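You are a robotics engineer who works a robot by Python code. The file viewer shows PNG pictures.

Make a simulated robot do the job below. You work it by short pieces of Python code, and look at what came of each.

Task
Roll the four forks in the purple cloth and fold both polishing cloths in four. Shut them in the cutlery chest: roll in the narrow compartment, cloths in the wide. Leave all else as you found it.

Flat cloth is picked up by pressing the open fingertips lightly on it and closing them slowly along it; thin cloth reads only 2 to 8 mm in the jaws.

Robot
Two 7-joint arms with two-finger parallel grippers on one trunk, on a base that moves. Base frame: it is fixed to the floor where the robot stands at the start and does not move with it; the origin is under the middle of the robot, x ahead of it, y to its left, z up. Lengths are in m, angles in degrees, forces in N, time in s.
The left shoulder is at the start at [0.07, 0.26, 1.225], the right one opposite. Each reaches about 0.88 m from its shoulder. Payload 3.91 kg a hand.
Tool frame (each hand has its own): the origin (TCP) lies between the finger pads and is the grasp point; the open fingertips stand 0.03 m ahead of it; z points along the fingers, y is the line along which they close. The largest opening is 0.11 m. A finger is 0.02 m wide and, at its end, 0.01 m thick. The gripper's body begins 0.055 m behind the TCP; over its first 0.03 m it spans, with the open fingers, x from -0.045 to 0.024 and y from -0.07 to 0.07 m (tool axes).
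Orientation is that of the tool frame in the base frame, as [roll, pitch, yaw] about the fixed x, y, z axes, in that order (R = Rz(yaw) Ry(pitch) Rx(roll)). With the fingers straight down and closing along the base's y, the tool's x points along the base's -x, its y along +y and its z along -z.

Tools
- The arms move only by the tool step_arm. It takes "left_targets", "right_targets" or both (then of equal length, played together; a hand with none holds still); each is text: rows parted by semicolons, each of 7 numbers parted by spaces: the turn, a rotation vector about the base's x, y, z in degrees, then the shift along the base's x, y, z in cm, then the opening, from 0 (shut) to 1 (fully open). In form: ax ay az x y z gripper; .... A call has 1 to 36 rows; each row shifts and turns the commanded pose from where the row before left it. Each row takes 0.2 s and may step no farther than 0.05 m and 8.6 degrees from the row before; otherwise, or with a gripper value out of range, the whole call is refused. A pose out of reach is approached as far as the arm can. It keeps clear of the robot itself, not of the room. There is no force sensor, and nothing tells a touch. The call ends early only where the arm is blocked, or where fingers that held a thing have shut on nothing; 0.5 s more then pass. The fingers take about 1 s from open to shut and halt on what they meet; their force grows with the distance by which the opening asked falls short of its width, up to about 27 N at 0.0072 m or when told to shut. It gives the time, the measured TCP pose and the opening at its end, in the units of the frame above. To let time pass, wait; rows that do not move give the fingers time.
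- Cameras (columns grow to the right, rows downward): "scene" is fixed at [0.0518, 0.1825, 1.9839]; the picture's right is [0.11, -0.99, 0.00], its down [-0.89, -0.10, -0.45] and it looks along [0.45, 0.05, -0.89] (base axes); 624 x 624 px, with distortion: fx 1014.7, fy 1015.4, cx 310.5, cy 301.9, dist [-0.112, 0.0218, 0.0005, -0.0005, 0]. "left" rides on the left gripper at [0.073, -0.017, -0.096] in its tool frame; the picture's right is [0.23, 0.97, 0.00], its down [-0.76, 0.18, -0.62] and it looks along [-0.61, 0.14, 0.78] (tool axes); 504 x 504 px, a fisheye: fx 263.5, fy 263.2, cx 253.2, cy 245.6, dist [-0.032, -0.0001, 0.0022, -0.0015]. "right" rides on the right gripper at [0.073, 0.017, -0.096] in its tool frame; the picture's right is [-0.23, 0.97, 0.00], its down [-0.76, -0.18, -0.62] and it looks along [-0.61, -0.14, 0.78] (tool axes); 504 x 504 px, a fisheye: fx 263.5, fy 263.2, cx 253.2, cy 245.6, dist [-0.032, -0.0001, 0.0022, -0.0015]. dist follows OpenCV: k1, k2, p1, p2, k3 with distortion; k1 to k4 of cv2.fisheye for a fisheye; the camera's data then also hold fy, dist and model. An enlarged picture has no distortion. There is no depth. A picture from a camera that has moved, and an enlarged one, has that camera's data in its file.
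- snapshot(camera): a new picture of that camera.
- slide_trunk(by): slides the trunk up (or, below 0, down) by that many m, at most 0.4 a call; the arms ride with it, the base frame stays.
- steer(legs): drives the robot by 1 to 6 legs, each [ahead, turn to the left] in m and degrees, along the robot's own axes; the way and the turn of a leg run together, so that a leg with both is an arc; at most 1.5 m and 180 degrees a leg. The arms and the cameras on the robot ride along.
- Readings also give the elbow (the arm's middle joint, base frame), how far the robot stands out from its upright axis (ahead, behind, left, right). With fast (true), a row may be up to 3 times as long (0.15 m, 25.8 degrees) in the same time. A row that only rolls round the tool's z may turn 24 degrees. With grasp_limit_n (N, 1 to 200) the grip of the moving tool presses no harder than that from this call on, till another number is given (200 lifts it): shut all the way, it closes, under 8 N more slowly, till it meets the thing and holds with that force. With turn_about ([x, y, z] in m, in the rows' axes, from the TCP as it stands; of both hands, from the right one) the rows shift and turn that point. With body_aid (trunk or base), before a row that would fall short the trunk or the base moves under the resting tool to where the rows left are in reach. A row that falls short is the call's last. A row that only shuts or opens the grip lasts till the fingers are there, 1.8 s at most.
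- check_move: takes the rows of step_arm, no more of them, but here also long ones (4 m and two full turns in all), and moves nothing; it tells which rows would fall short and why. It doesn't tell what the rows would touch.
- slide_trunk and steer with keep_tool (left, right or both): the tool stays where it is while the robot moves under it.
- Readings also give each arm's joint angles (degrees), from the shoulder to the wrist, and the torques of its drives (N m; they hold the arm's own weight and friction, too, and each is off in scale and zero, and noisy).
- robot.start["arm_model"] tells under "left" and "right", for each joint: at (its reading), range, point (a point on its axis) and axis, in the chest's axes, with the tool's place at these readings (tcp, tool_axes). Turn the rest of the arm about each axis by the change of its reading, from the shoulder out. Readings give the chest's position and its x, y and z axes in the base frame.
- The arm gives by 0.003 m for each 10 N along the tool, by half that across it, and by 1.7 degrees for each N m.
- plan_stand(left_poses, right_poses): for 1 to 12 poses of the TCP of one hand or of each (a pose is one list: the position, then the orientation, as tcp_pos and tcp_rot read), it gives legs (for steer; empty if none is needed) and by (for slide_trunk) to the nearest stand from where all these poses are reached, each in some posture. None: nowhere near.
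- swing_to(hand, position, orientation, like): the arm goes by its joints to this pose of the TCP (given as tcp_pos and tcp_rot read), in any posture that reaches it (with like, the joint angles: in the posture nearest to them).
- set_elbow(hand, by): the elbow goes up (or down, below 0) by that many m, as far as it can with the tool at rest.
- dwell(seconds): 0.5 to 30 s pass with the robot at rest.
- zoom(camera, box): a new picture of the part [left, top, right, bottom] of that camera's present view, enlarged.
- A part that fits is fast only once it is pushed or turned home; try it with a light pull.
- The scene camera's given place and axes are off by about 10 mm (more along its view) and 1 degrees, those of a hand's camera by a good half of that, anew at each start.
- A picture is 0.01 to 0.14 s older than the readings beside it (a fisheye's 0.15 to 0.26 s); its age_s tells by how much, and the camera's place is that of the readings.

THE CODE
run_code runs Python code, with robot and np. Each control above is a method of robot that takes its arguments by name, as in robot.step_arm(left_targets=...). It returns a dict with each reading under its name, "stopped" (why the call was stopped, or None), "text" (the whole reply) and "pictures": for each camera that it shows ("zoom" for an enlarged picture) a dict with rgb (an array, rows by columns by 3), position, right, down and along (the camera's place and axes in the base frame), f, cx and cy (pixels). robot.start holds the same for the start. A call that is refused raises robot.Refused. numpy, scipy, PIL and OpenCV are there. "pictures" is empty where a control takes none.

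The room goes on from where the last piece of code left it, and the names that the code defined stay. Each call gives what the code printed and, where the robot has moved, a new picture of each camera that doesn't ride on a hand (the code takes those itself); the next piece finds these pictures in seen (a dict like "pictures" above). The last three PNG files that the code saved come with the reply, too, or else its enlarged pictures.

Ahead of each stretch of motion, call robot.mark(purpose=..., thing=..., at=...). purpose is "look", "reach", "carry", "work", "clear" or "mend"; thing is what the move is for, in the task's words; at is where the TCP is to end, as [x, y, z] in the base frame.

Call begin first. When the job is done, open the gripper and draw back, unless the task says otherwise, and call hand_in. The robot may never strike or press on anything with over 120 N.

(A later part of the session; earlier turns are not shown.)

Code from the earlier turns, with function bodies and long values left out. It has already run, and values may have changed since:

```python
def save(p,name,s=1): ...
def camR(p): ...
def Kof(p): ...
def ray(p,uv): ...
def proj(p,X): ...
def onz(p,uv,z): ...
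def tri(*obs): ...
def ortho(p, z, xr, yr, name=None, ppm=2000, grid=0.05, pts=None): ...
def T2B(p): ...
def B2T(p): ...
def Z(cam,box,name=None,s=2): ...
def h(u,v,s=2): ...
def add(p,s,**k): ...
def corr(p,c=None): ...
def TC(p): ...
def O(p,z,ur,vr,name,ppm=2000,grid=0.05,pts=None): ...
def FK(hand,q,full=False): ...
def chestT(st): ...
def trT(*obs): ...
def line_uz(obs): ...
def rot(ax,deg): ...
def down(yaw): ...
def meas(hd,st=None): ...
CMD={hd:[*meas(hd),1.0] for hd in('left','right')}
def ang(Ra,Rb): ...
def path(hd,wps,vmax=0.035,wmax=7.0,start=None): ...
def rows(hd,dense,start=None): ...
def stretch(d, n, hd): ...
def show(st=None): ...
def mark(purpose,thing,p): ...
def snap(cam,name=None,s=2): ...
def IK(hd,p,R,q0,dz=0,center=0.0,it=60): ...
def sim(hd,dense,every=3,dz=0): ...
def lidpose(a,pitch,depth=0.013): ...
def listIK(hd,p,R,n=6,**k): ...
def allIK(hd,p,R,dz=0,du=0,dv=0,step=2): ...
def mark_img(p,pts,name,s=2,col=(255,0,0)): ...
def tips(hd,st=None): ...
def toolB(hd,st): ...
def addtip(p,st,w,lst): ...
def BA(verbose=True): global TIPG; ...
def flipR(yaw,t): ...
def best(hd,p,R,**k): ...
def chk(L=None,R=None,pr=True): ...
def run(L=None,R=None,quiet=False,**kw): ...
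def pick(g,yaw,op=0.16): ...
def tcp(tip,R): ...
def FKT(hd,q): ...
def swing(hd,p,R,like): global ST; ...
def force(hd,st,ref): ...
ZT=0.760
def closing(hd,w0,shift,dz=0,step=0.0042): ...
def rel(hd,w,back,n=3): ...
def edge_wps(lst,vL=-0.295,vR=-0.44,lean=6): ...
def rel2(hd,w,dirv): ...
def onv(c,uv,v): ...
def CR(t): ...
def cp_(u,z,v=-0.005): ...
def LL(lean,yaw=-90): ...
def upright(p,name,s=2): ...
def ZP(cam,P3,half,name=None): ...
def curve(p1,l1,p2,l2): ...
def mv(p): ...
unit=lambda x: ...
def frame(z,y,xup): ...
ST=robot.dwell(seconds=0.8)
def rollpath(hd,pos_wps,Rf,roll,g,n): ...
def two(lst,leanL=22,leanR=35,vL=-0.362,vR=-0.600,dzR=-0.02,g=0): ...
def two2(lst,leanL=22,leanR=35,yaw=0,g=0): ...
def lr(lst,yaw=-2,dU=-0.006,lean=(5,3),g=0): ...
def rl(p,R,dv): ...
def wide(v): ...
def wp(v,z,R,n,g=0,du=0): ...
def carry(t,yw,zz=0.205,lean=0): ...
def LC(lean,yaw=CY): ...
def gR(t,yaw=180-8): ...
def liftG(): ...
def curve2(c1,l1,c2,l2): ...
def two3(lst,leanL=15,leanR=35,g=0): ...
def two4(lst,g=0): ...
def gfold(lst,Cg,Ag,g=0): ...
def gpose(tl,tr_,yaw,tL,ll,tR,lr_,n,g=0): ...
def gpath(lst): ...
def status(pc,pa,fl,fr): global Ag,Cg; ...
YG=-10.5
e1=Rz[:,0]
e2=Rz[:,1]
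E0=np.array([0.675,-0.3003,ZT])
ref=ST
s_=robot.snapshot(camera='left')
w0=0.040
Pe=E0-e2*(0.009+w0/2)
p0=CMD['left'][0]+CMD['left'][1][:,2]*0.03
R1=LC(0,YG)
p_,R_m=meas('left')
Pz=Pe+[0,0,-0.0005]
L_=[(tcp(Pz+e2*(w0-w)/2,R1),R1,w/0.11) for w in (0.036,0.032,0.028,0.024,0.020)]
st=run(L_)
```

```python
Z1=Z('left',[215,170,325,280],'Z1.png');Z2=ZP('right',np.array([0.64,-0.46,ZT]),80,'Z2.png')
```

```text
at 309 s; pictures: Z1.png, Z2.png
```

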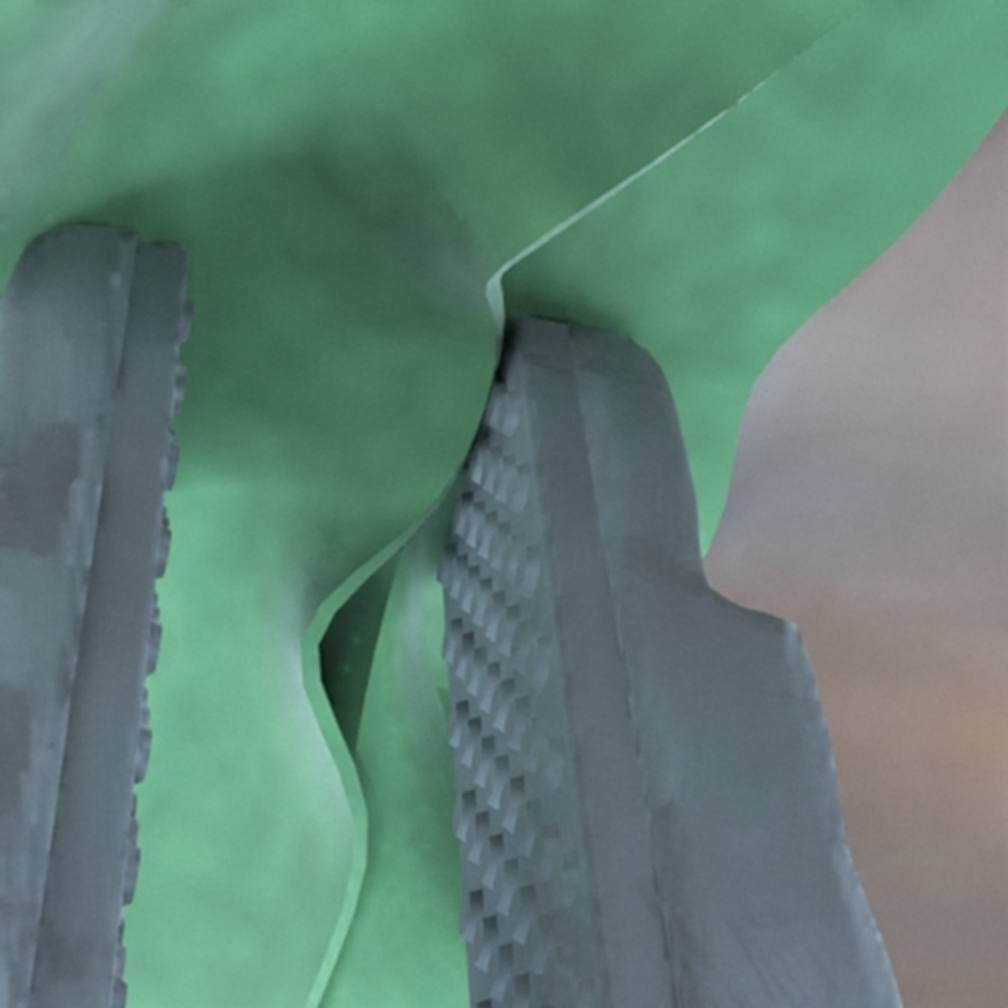

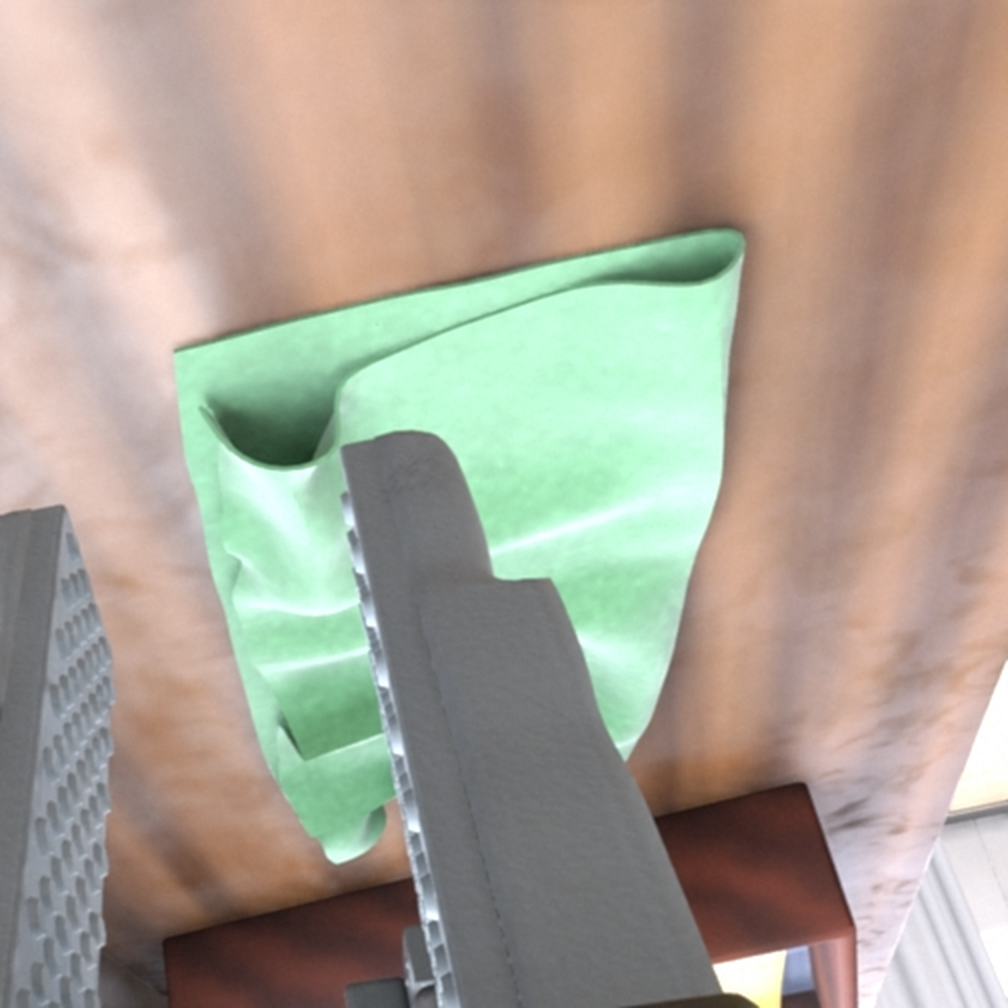

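```python
c=TC(Z2)
lo=[onz(c,h(*x),ZT+0.002) for x in [(175,350),(400,300),(450,289),(700,231)]];tp=[onz(c,h(*x),ZT+0.004) for x in [(345,380),(400,355),(450,333),(550,295)]]
print(np.round(lo,4),np.round(tp,4))
RP=rot('z',-10)@rot('u',22)@down(90)
pin=lo[1]+e2*0.008;pin[2]=ZT
tipP=pin-RP[:,0]*0.009+[0,0,0.0]
print(pin,tipP,RP[:,0])
print(chk(None,path('right',[(tcp(tipP+[0,0,0.03],RP),RP,0.1),(tcp(tipP,RP),RP,0.1,3)]),True))
```

```text
[[ 0.6848 -0.5782  0.762 ]
 [ 0.6319 -0.5706  0.762 ]
 [ 0.6205 -0.5689  0.762 ]
 [ 0.5651 -0.5618  0.762 ]] [[ 0.6497 -0.552   0.764 ]
 [ 0.6354 -0.5547  0.764 ]
 [ 0.6229 -0.5568  0.764 ]
 [ 0.5991 -0.5589  0.764 ]]
[ 0.63334474 -0.56274454  0.76      ] [ 0.63479378 -0.55452666  0.76337146] [-0.16100379 -0.91309785 -0.37460659]
every row is in reach
True
at 309 s; pictures: scene
```

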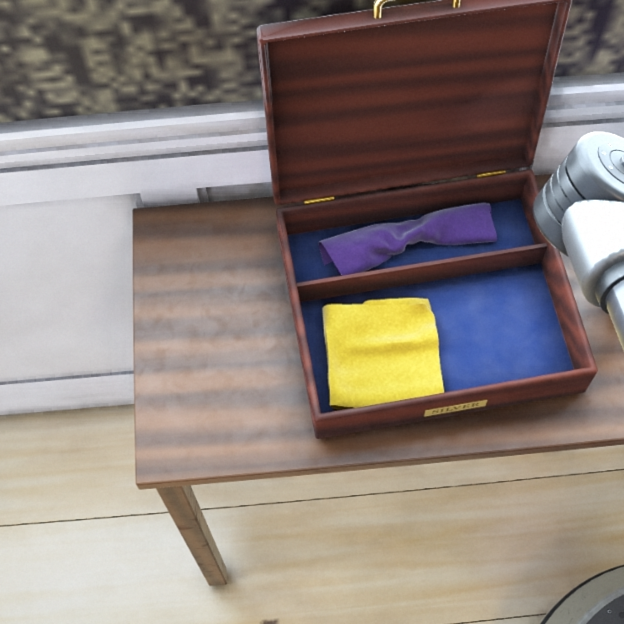

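```python
tipP=tipP+e1*0.007-e2*0.001+[0,0,-0.0003]
mark('mend','green polishing cloth',tcp(tipP,RP))
Pz2=Pz+e2*0.010
R_=path('right',[(tcp(tipP+[0,-0.01,0.03],RP),RP,0.12,6),(tcp(tipP,RP),RP,0.12,4)])
L_=[(tcp(Pz2+e2*(w-0.020)/2,R1),R1,w/0.11) for w in (0.024,0.028,0.032,0.036,0.040)]
L_+=[L_[-1]]*(len(R_)-len(L_))
ref2=ST
st=run(L_,R_);print(force('right',st,ref2))
Z1=Z('left',[130,100,390,310],'Z1.png');Z2=Z('right',[170,130,370,290],'Z2.png')
```

```text
left [ 0.6736 -0.3113  0.7923] err mm [ 0.2 -2.2  2.8] ang 0.5 w 0.0403 q [82.7, 11.7, -114.8, 77.6, -62.5, -1.5, 147.6]
right [ 0.6386 -0.5673  0.7932] err mm [-0.9  0.5  2.3] ang 0.5 w 0.013 q [76.9, 28.4, -108.2, 92.3, -45.5, -4.4, 68.5]
t 311.0 chest z 1.2267 stopped None
[ 4.2  3.1 -2.8]
at 311 s; pictures: scene, Z1.png, Z2.png
```

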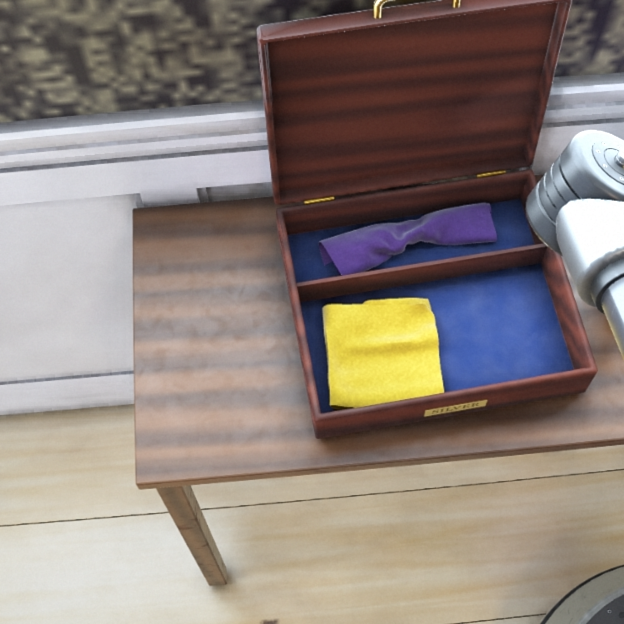

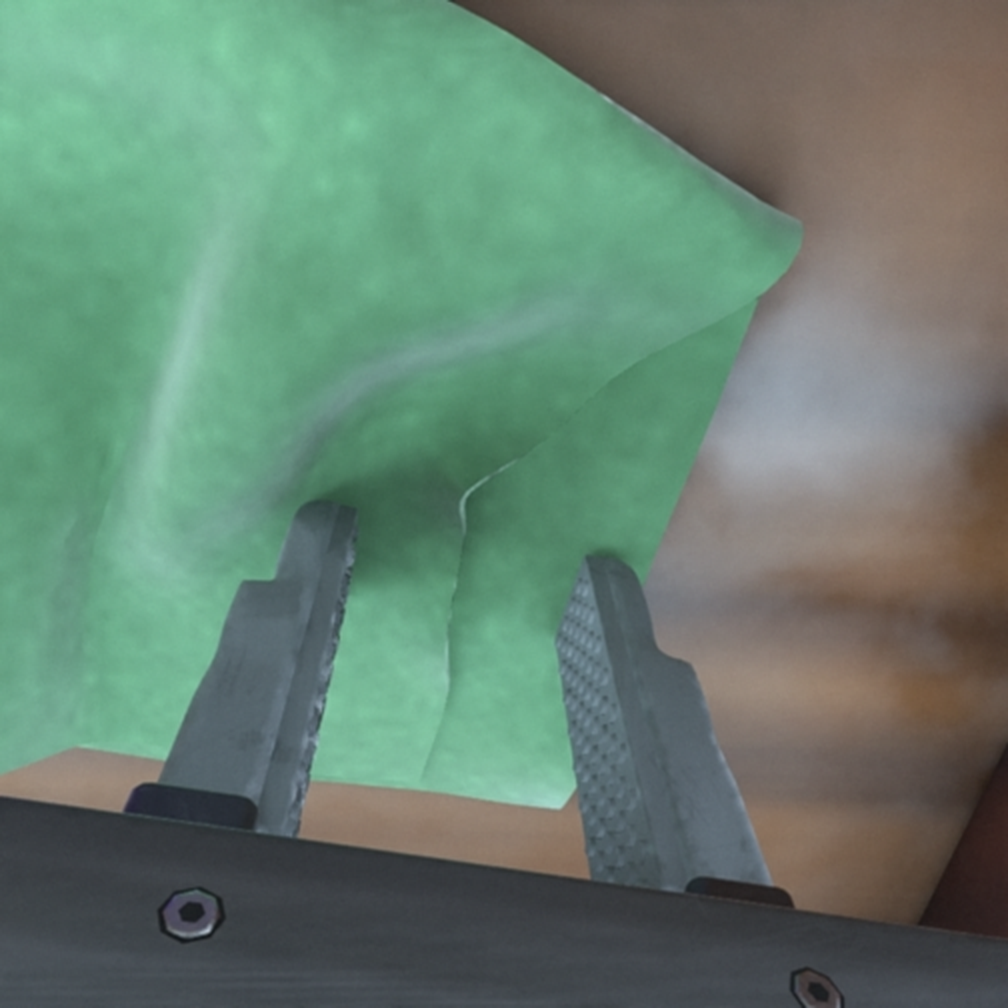

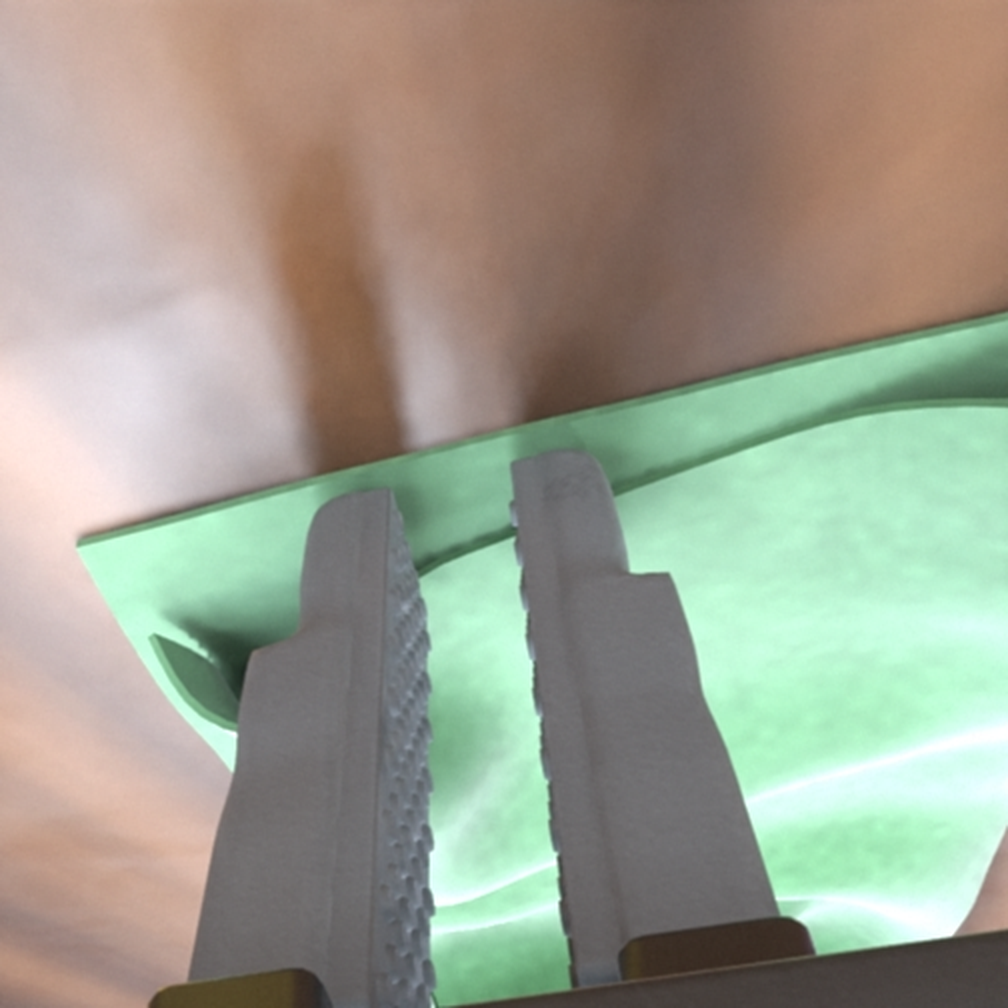

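```python
Pz3=Pz2+e2*0.010
mark('mend','green polishing cloth',Pz3+e2*0.01+[0,0,0.03])
L_=[(tcp(Pz3+e2*(0.040-w)/2,R1),R1,w/0.11) for w in (0.036,0.032,0.028,0.024,0.019)]
st=run(L_)
Z1=Z('left',[130,100,390,310],'Z1.png');La=snap('left','La.png');Ra=snap('right','Ra.png')
```

```text
left [ 0.675  -0.3026  0.7924] err mm [-0.2 -3.7  2.9] ang 0.2 w 0.0187 q [82.8, 12.7, -114.8, 77.9, -62.6, -1.7, 147.2]
right [ 0.6388 -0.5663  0.7932] err mm [-0.7  1.5  2.3] ang 0.5 w 0.0127 q [76.9, 28.4, -108.1, 92.3, -45.3, -4.4, 68.5]
t 312.3 chest z 1.2266 stopped None
at 312 s; pictures: scene, Z1.png, La.png, Ra.png
```

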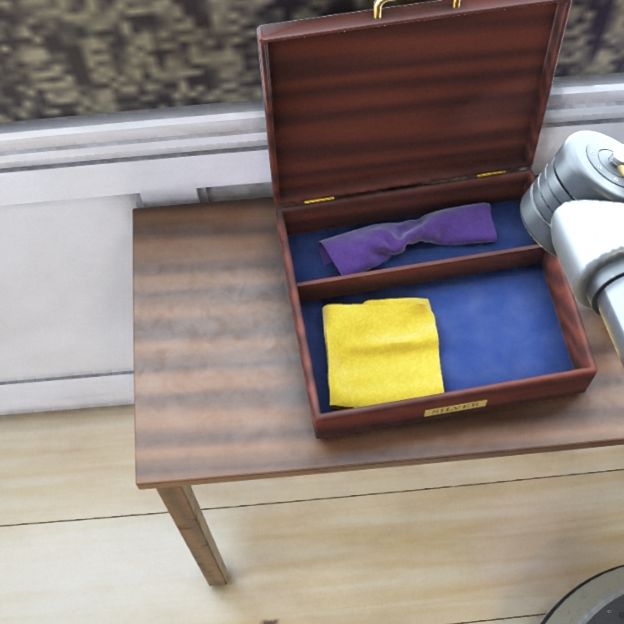

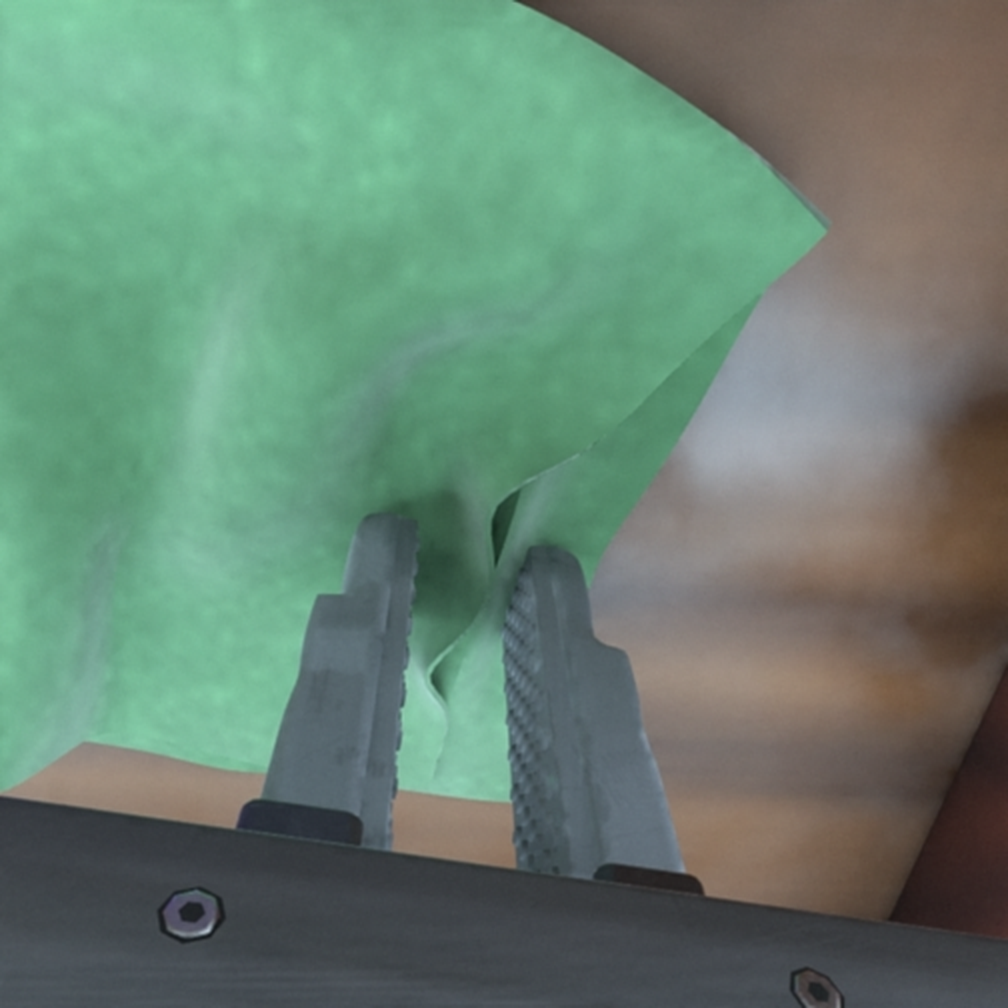

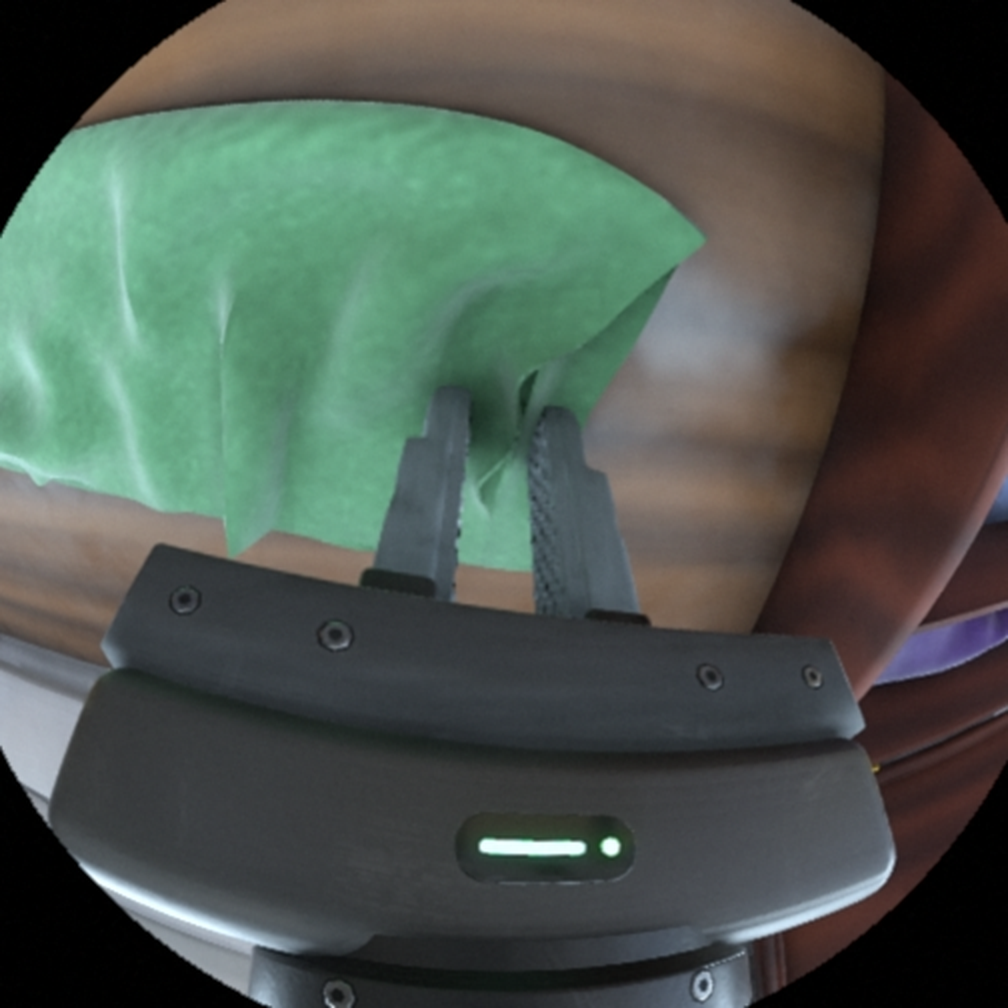

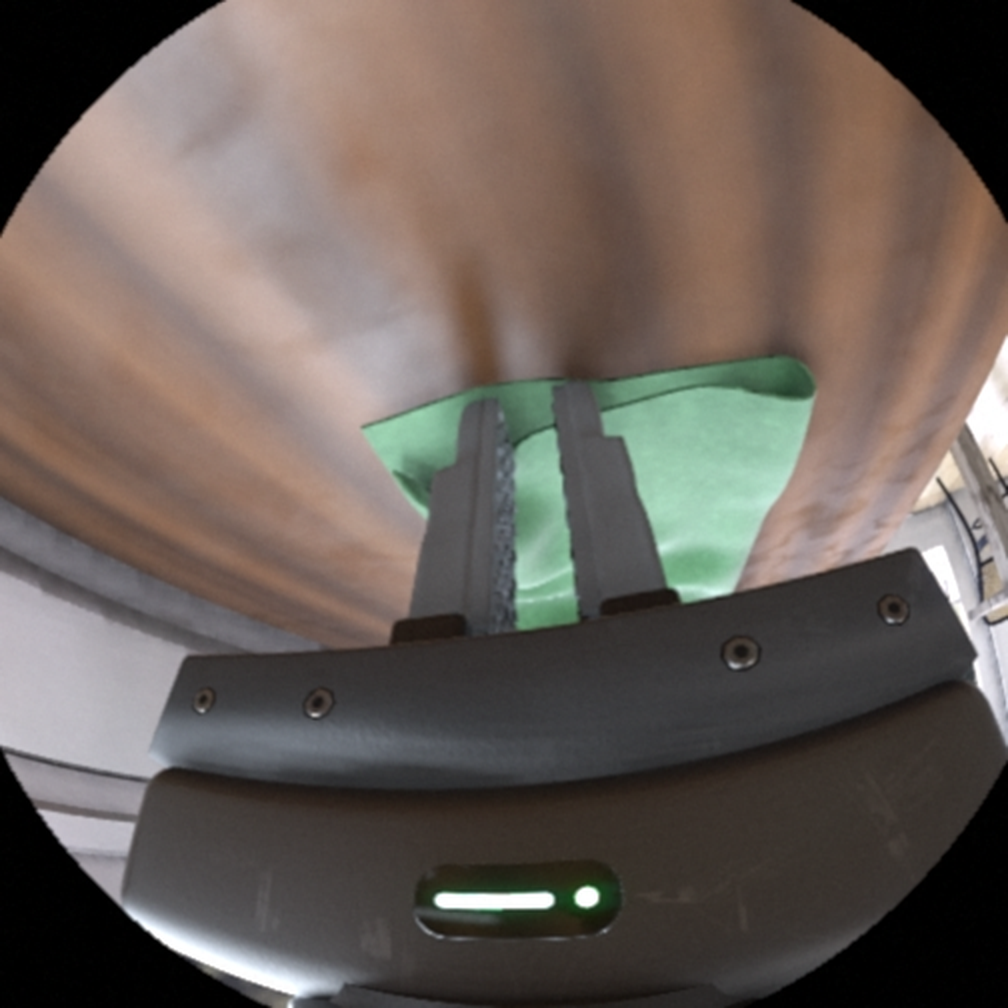

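```python
p0=Pz3+e2*0.0105
mark('work','green polishing cloth',p0+[0,0,0.03])
L_=[(tcp(p0+e2*0.002*s,R1),R1,0.019*(1-s)/0.11) for s in (0.2,0.4,0.6,0.8,1.0,1.0)]
st=run(L_)
Z1=Z('left',[180,130,340,290],'Z1.png');La=snap('left','La.png')
```

```text
left [ 0.6761 -0.299   0.7924] err mm [ 0.4 -2.1  2.9] ang 0.4 w 0.003 q [82.8, 12.8, -114.9, 77.5, -62.9, -1.2, 146.5]
right [ 0.6383 -0.567   0.7918] err mm [-1.3  0.8  0.9] ang 0.5 w 0.0127 q [76.8, 28.4, -108.2, 92.2, -45.4, -4.4, 68.4]
t 314.7 chest z 1.2266 stopped None
at 315 s; pictures: scene, Z1.png, La.png
```

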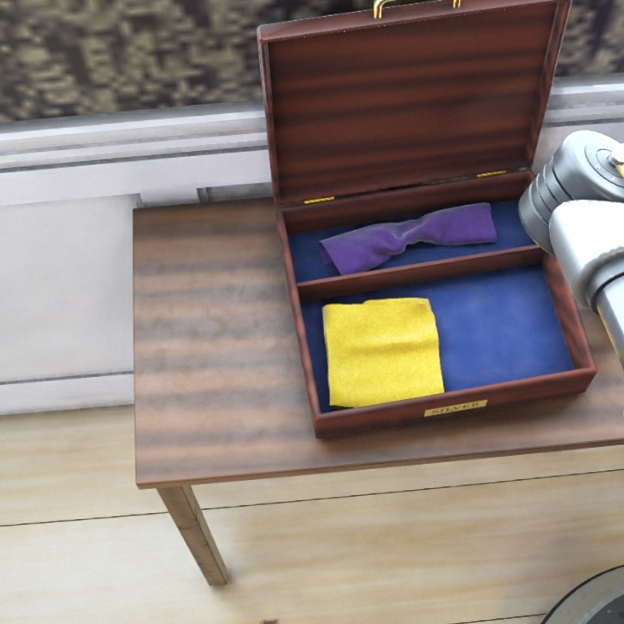

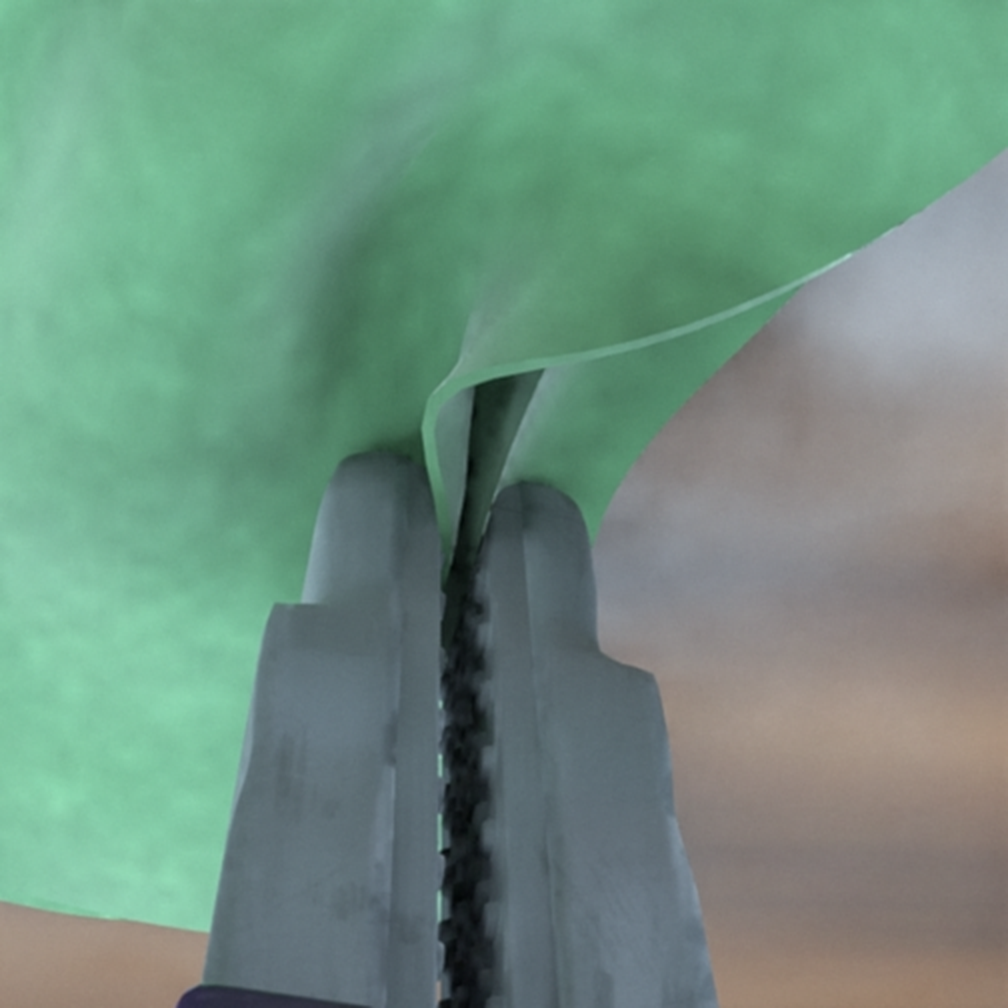

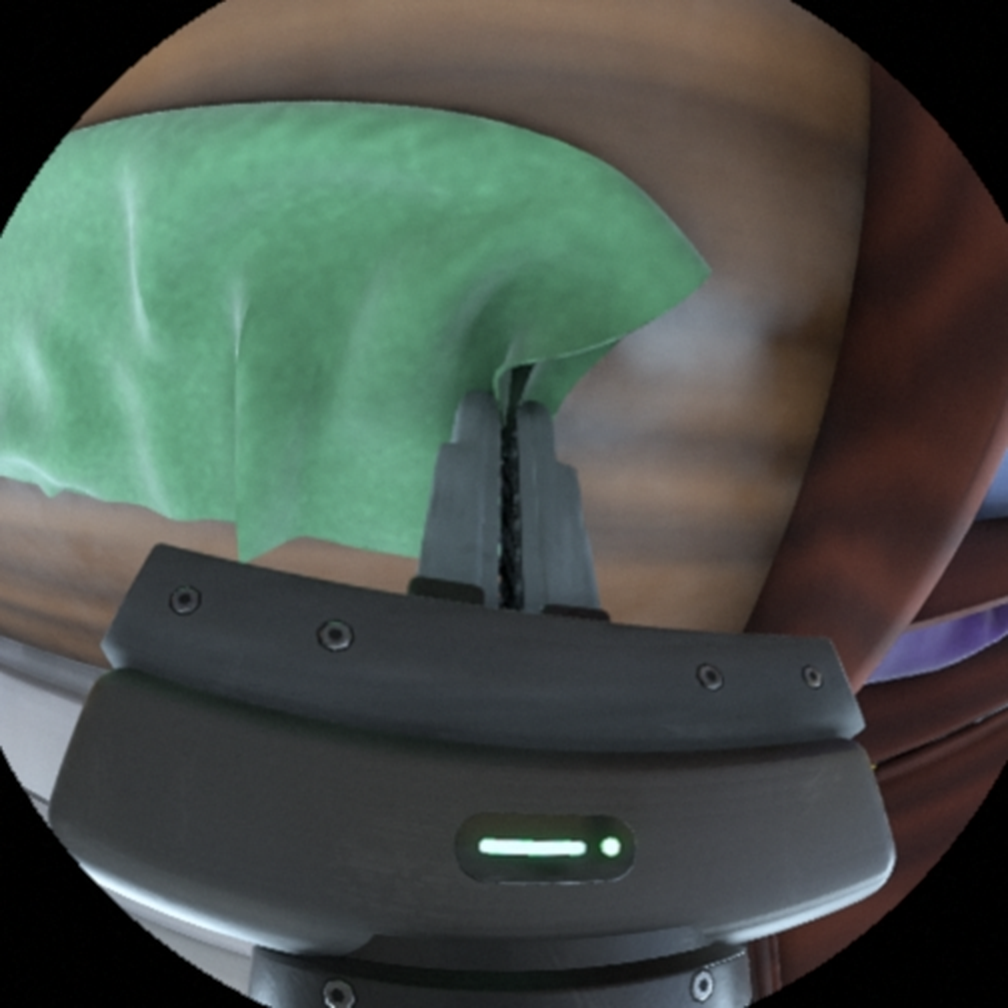

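```python
Ra=snap('right','Ra.png')
O(La,ZT+0.003,(0.54,0.78),(-0.58,-0.24),'OL.png',2800,0.02)
```

```text
at 315 s; pictures: Ra.png, OL.png
```

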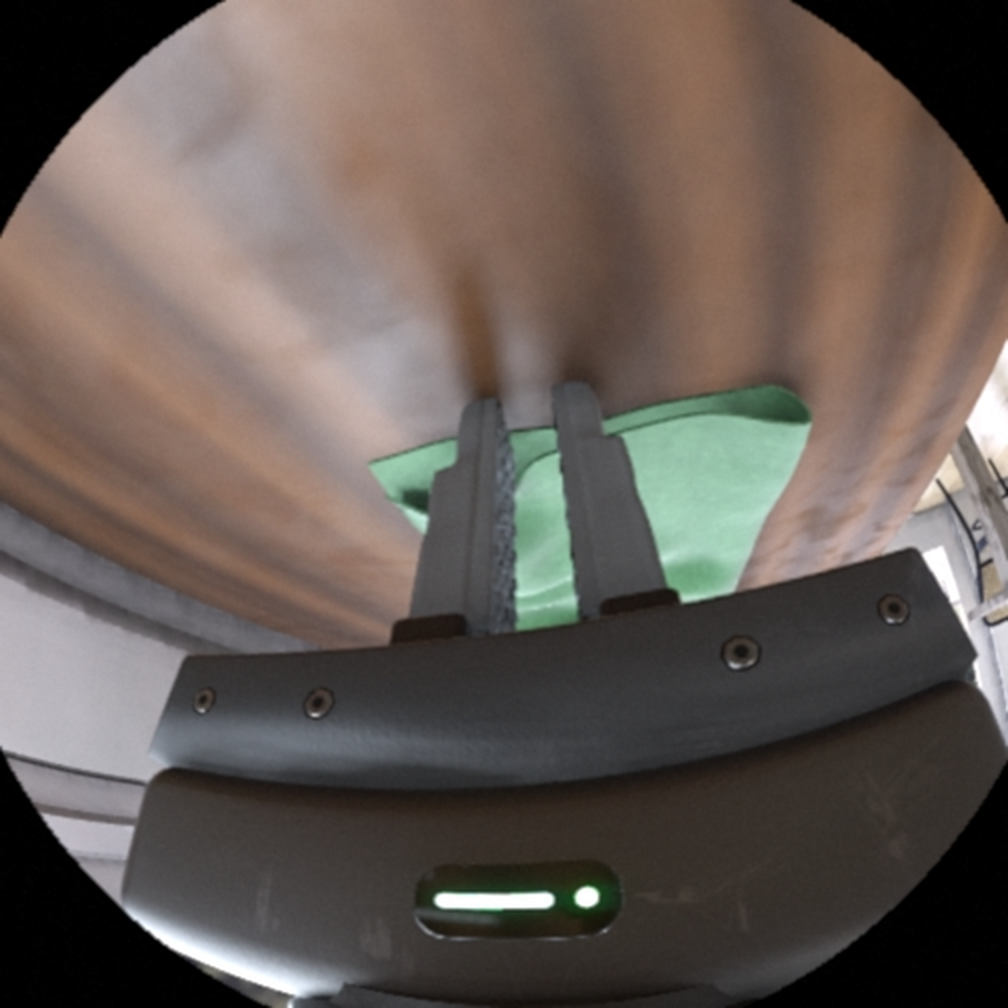

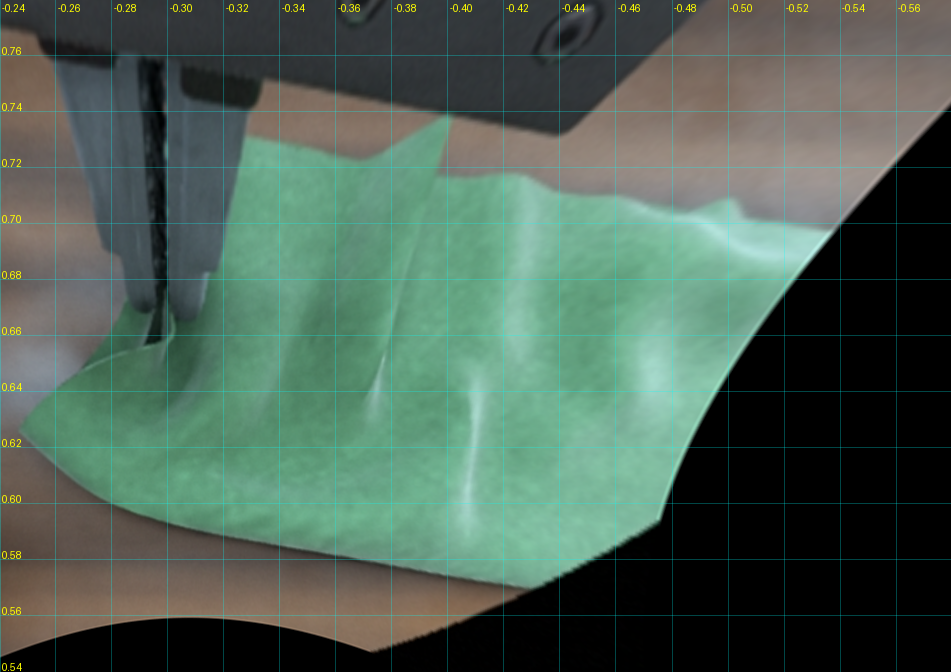

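```python
G0=np.array([0.676,-0.299,ZT])
def arc(lst,yaw=YG,g=0,base=None):
    b=G0 if base is None else base;Rz=rot('z',yaw)
    return path('left',[(tcp(b+Rz@[du,-s,z],LC(ln,yaw)),LC(ln,yaw),g,n) for s,z,du,ln,n in lst])
L_=arc([(0.008,0.03,0,0,2),(0.045,0.085,0,-5,3),(0.095,0.118,0,-8,3),(0.118,0.108,0,-8,2)])
mark('work','green polishing cloth',L_[-1][0])
st=run(L_)
La=snap('left','La.png');Ra=snap('right','Ra.png')
```

```text
left [ 0.6536 -0.4204  0.8978] err mm [-0.1 -1.3  0.1] ang 0.5 w 0.003 q [96.6, -7.6, -116.9, 76.7, -72.6, 10.5, 164.5]
right [ 0.6389 -0.5672  0.7918] err mm [-0.7  0.7  0.9] ang 0.5 w 0.013 q [77.2, 28.5, -108.1, 92.6, -45.7, -4.4, 68.8]
t 317.2 chest z 1.2238 stopped None
at 317 s; pictures: scene, La.png, Ra.png
```

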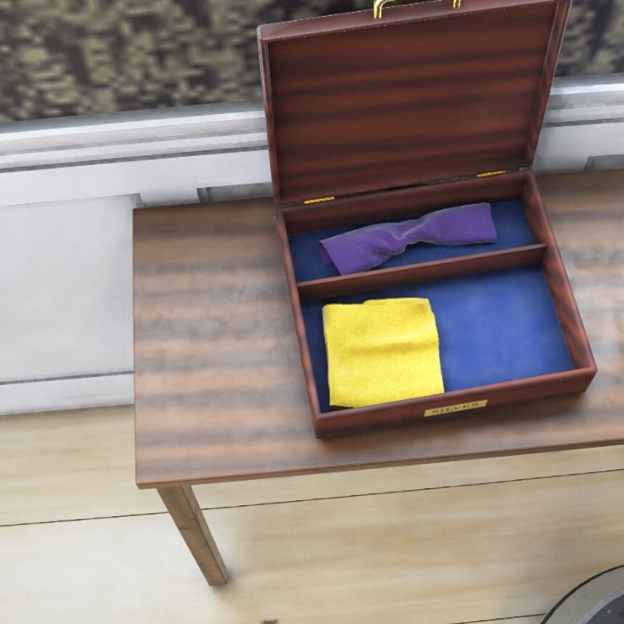

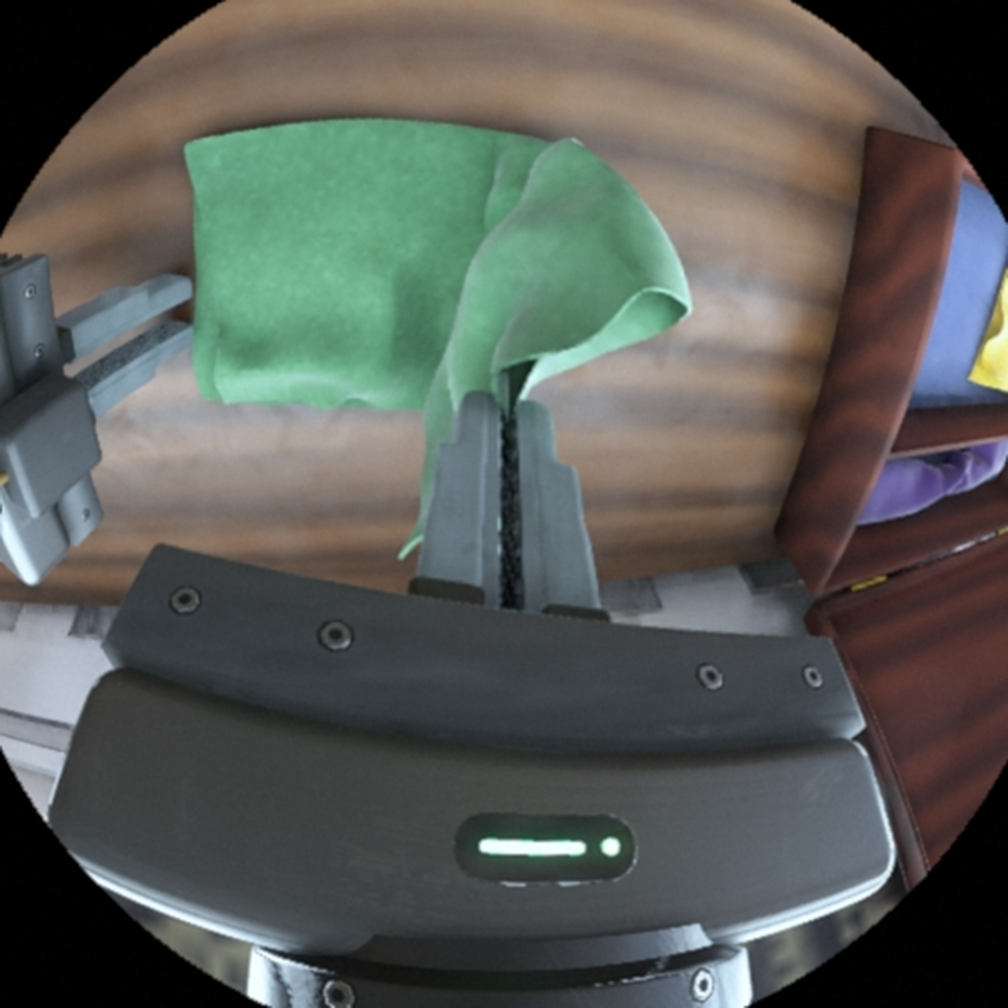

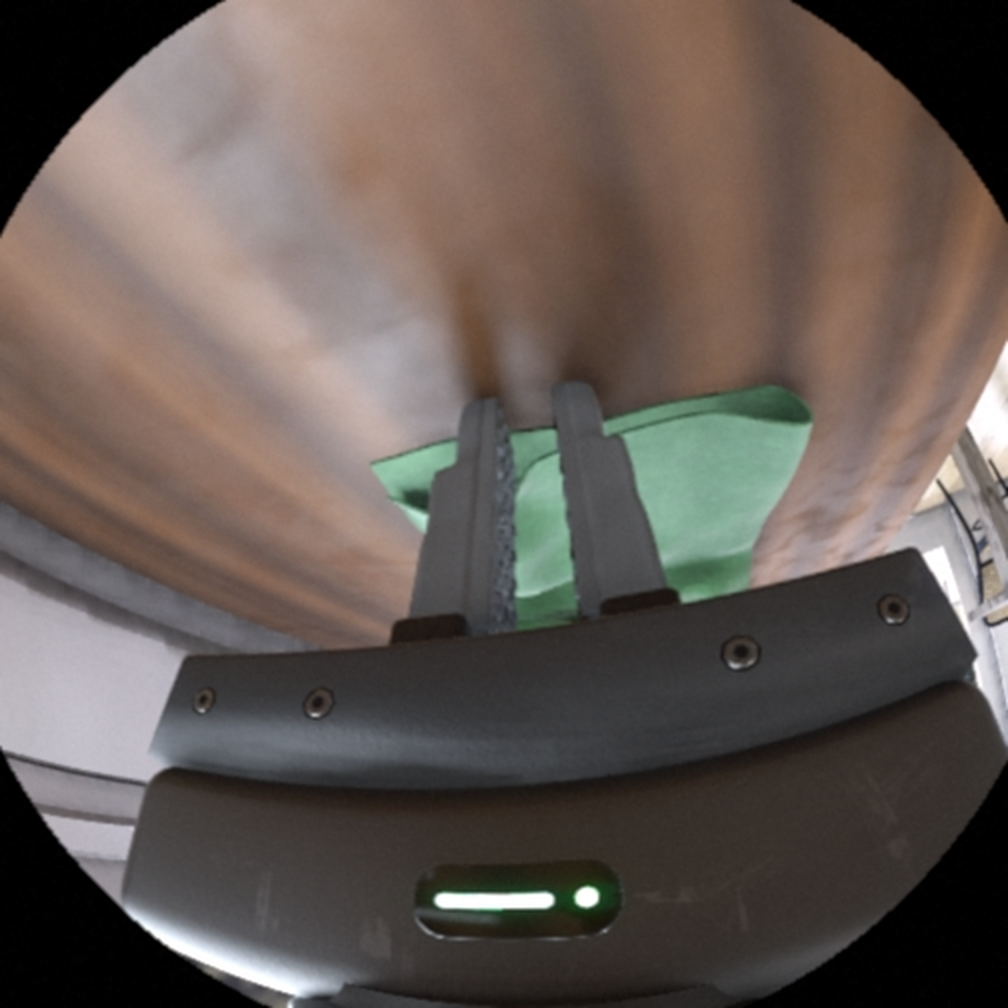

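```python
O(La,ZT+0.003,(0.52,0.76),(-0.60,-0.32),'OL.png',3400,0.02)
Z1=Z('left',[190,55,360,290],'Z1.png')
Rz=rot('z',YG)
for x in [(203,398),(195,250),(185,150),(570,140),(420,408)]:
    P=onz(TC(La),h(*x),ZT+0.003);print(P.round(3),(Rz.T@(P-G0)).round(3))
```

```text
[ 0.693 -0.557  0.763] [ 0.063 -0.251  0.003]
[ 0.614 -0.544  0.763] [-0.016 -0.252  0.003]
[ 0.565 -0.543  0.763] [-0.064 -0.26   0.003]
[ 0.576 -0.375  0.763] [-0.084 -0.093  0.003]
[ 0.71  -0.442  0.763] [ 0.06  -0.134  0.003]
at 317 s; pictures: OL.png, Z1.png
```

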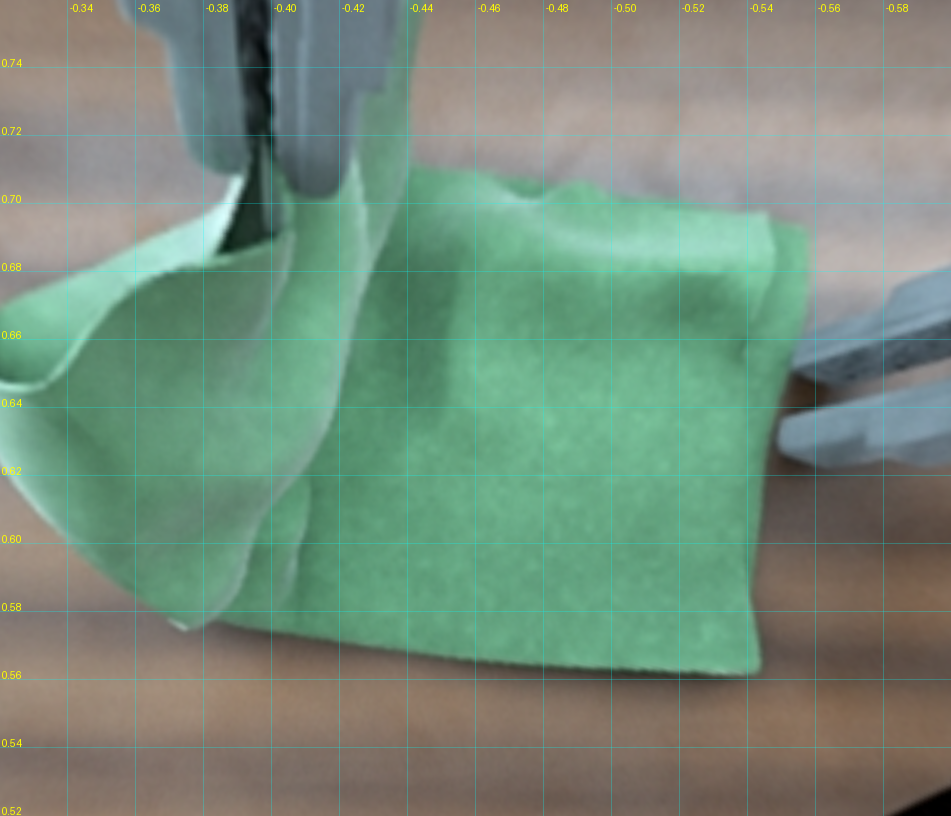

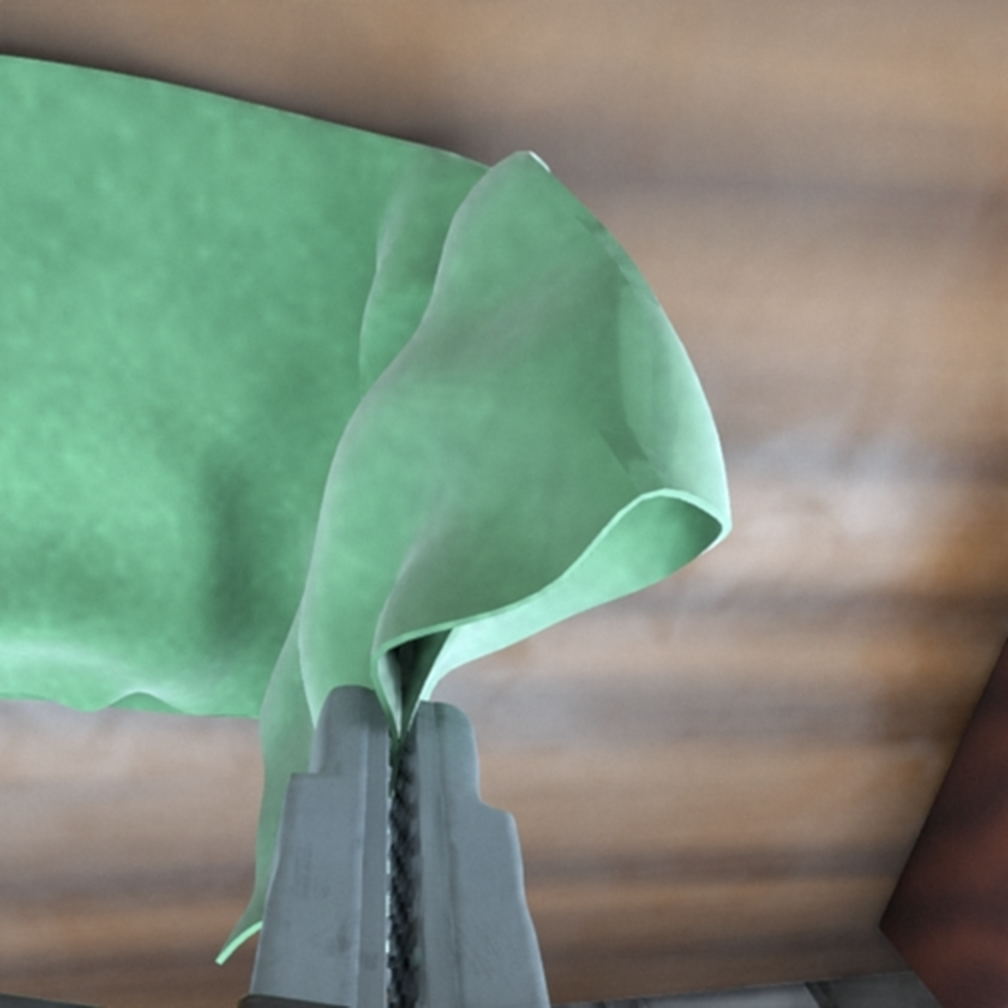

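```python
L_=arc([(0.155,0.096,-0.002,-10,2),(0.192,0.068,-0.003,-10,2),(0.212,0.040,-0.003,-8,3)],yaw=-9.5)
Rv=rot('z',-8)@rot('u',30)@down(90)
R_=path('right',[(CMD['right'][0]+[0,-0.02,0.03],RP,0.12,1),(np.array([0.625,-0.72,ZT+0.15]),Rv,0.24,5)])
R_+=[R_[-1]]*2
L_=[(*CMD['left'][:2],0)]*(len(R_)-len(L_))+L_
mark('work','green polishing cloth',L_[-1][0])
st=run(L_,R_)
La=snap('left','La.png');Ra=snap('right','Ra.png')
```

```text
left [ 0.6373 -0.513   0.8294] err mm [-0.  -1.2 -0.3] ang 0.5 w 0.003 q [81.4, -23.5, -111.4, 45.9, -79.1, 3.0, 152.8]
right [ 0.6242 -0.719   0.9099] err mm [-0.8  1.  -0.1] ang 0.3 w 0.027 q [89.6, 54.8, -106.9, 104.0, -48.8, 12.7, 57.2]
t 319.7 chest z 1.2244 stopped None
at 320 s; pictures: scene, La.png, Ra.png
```

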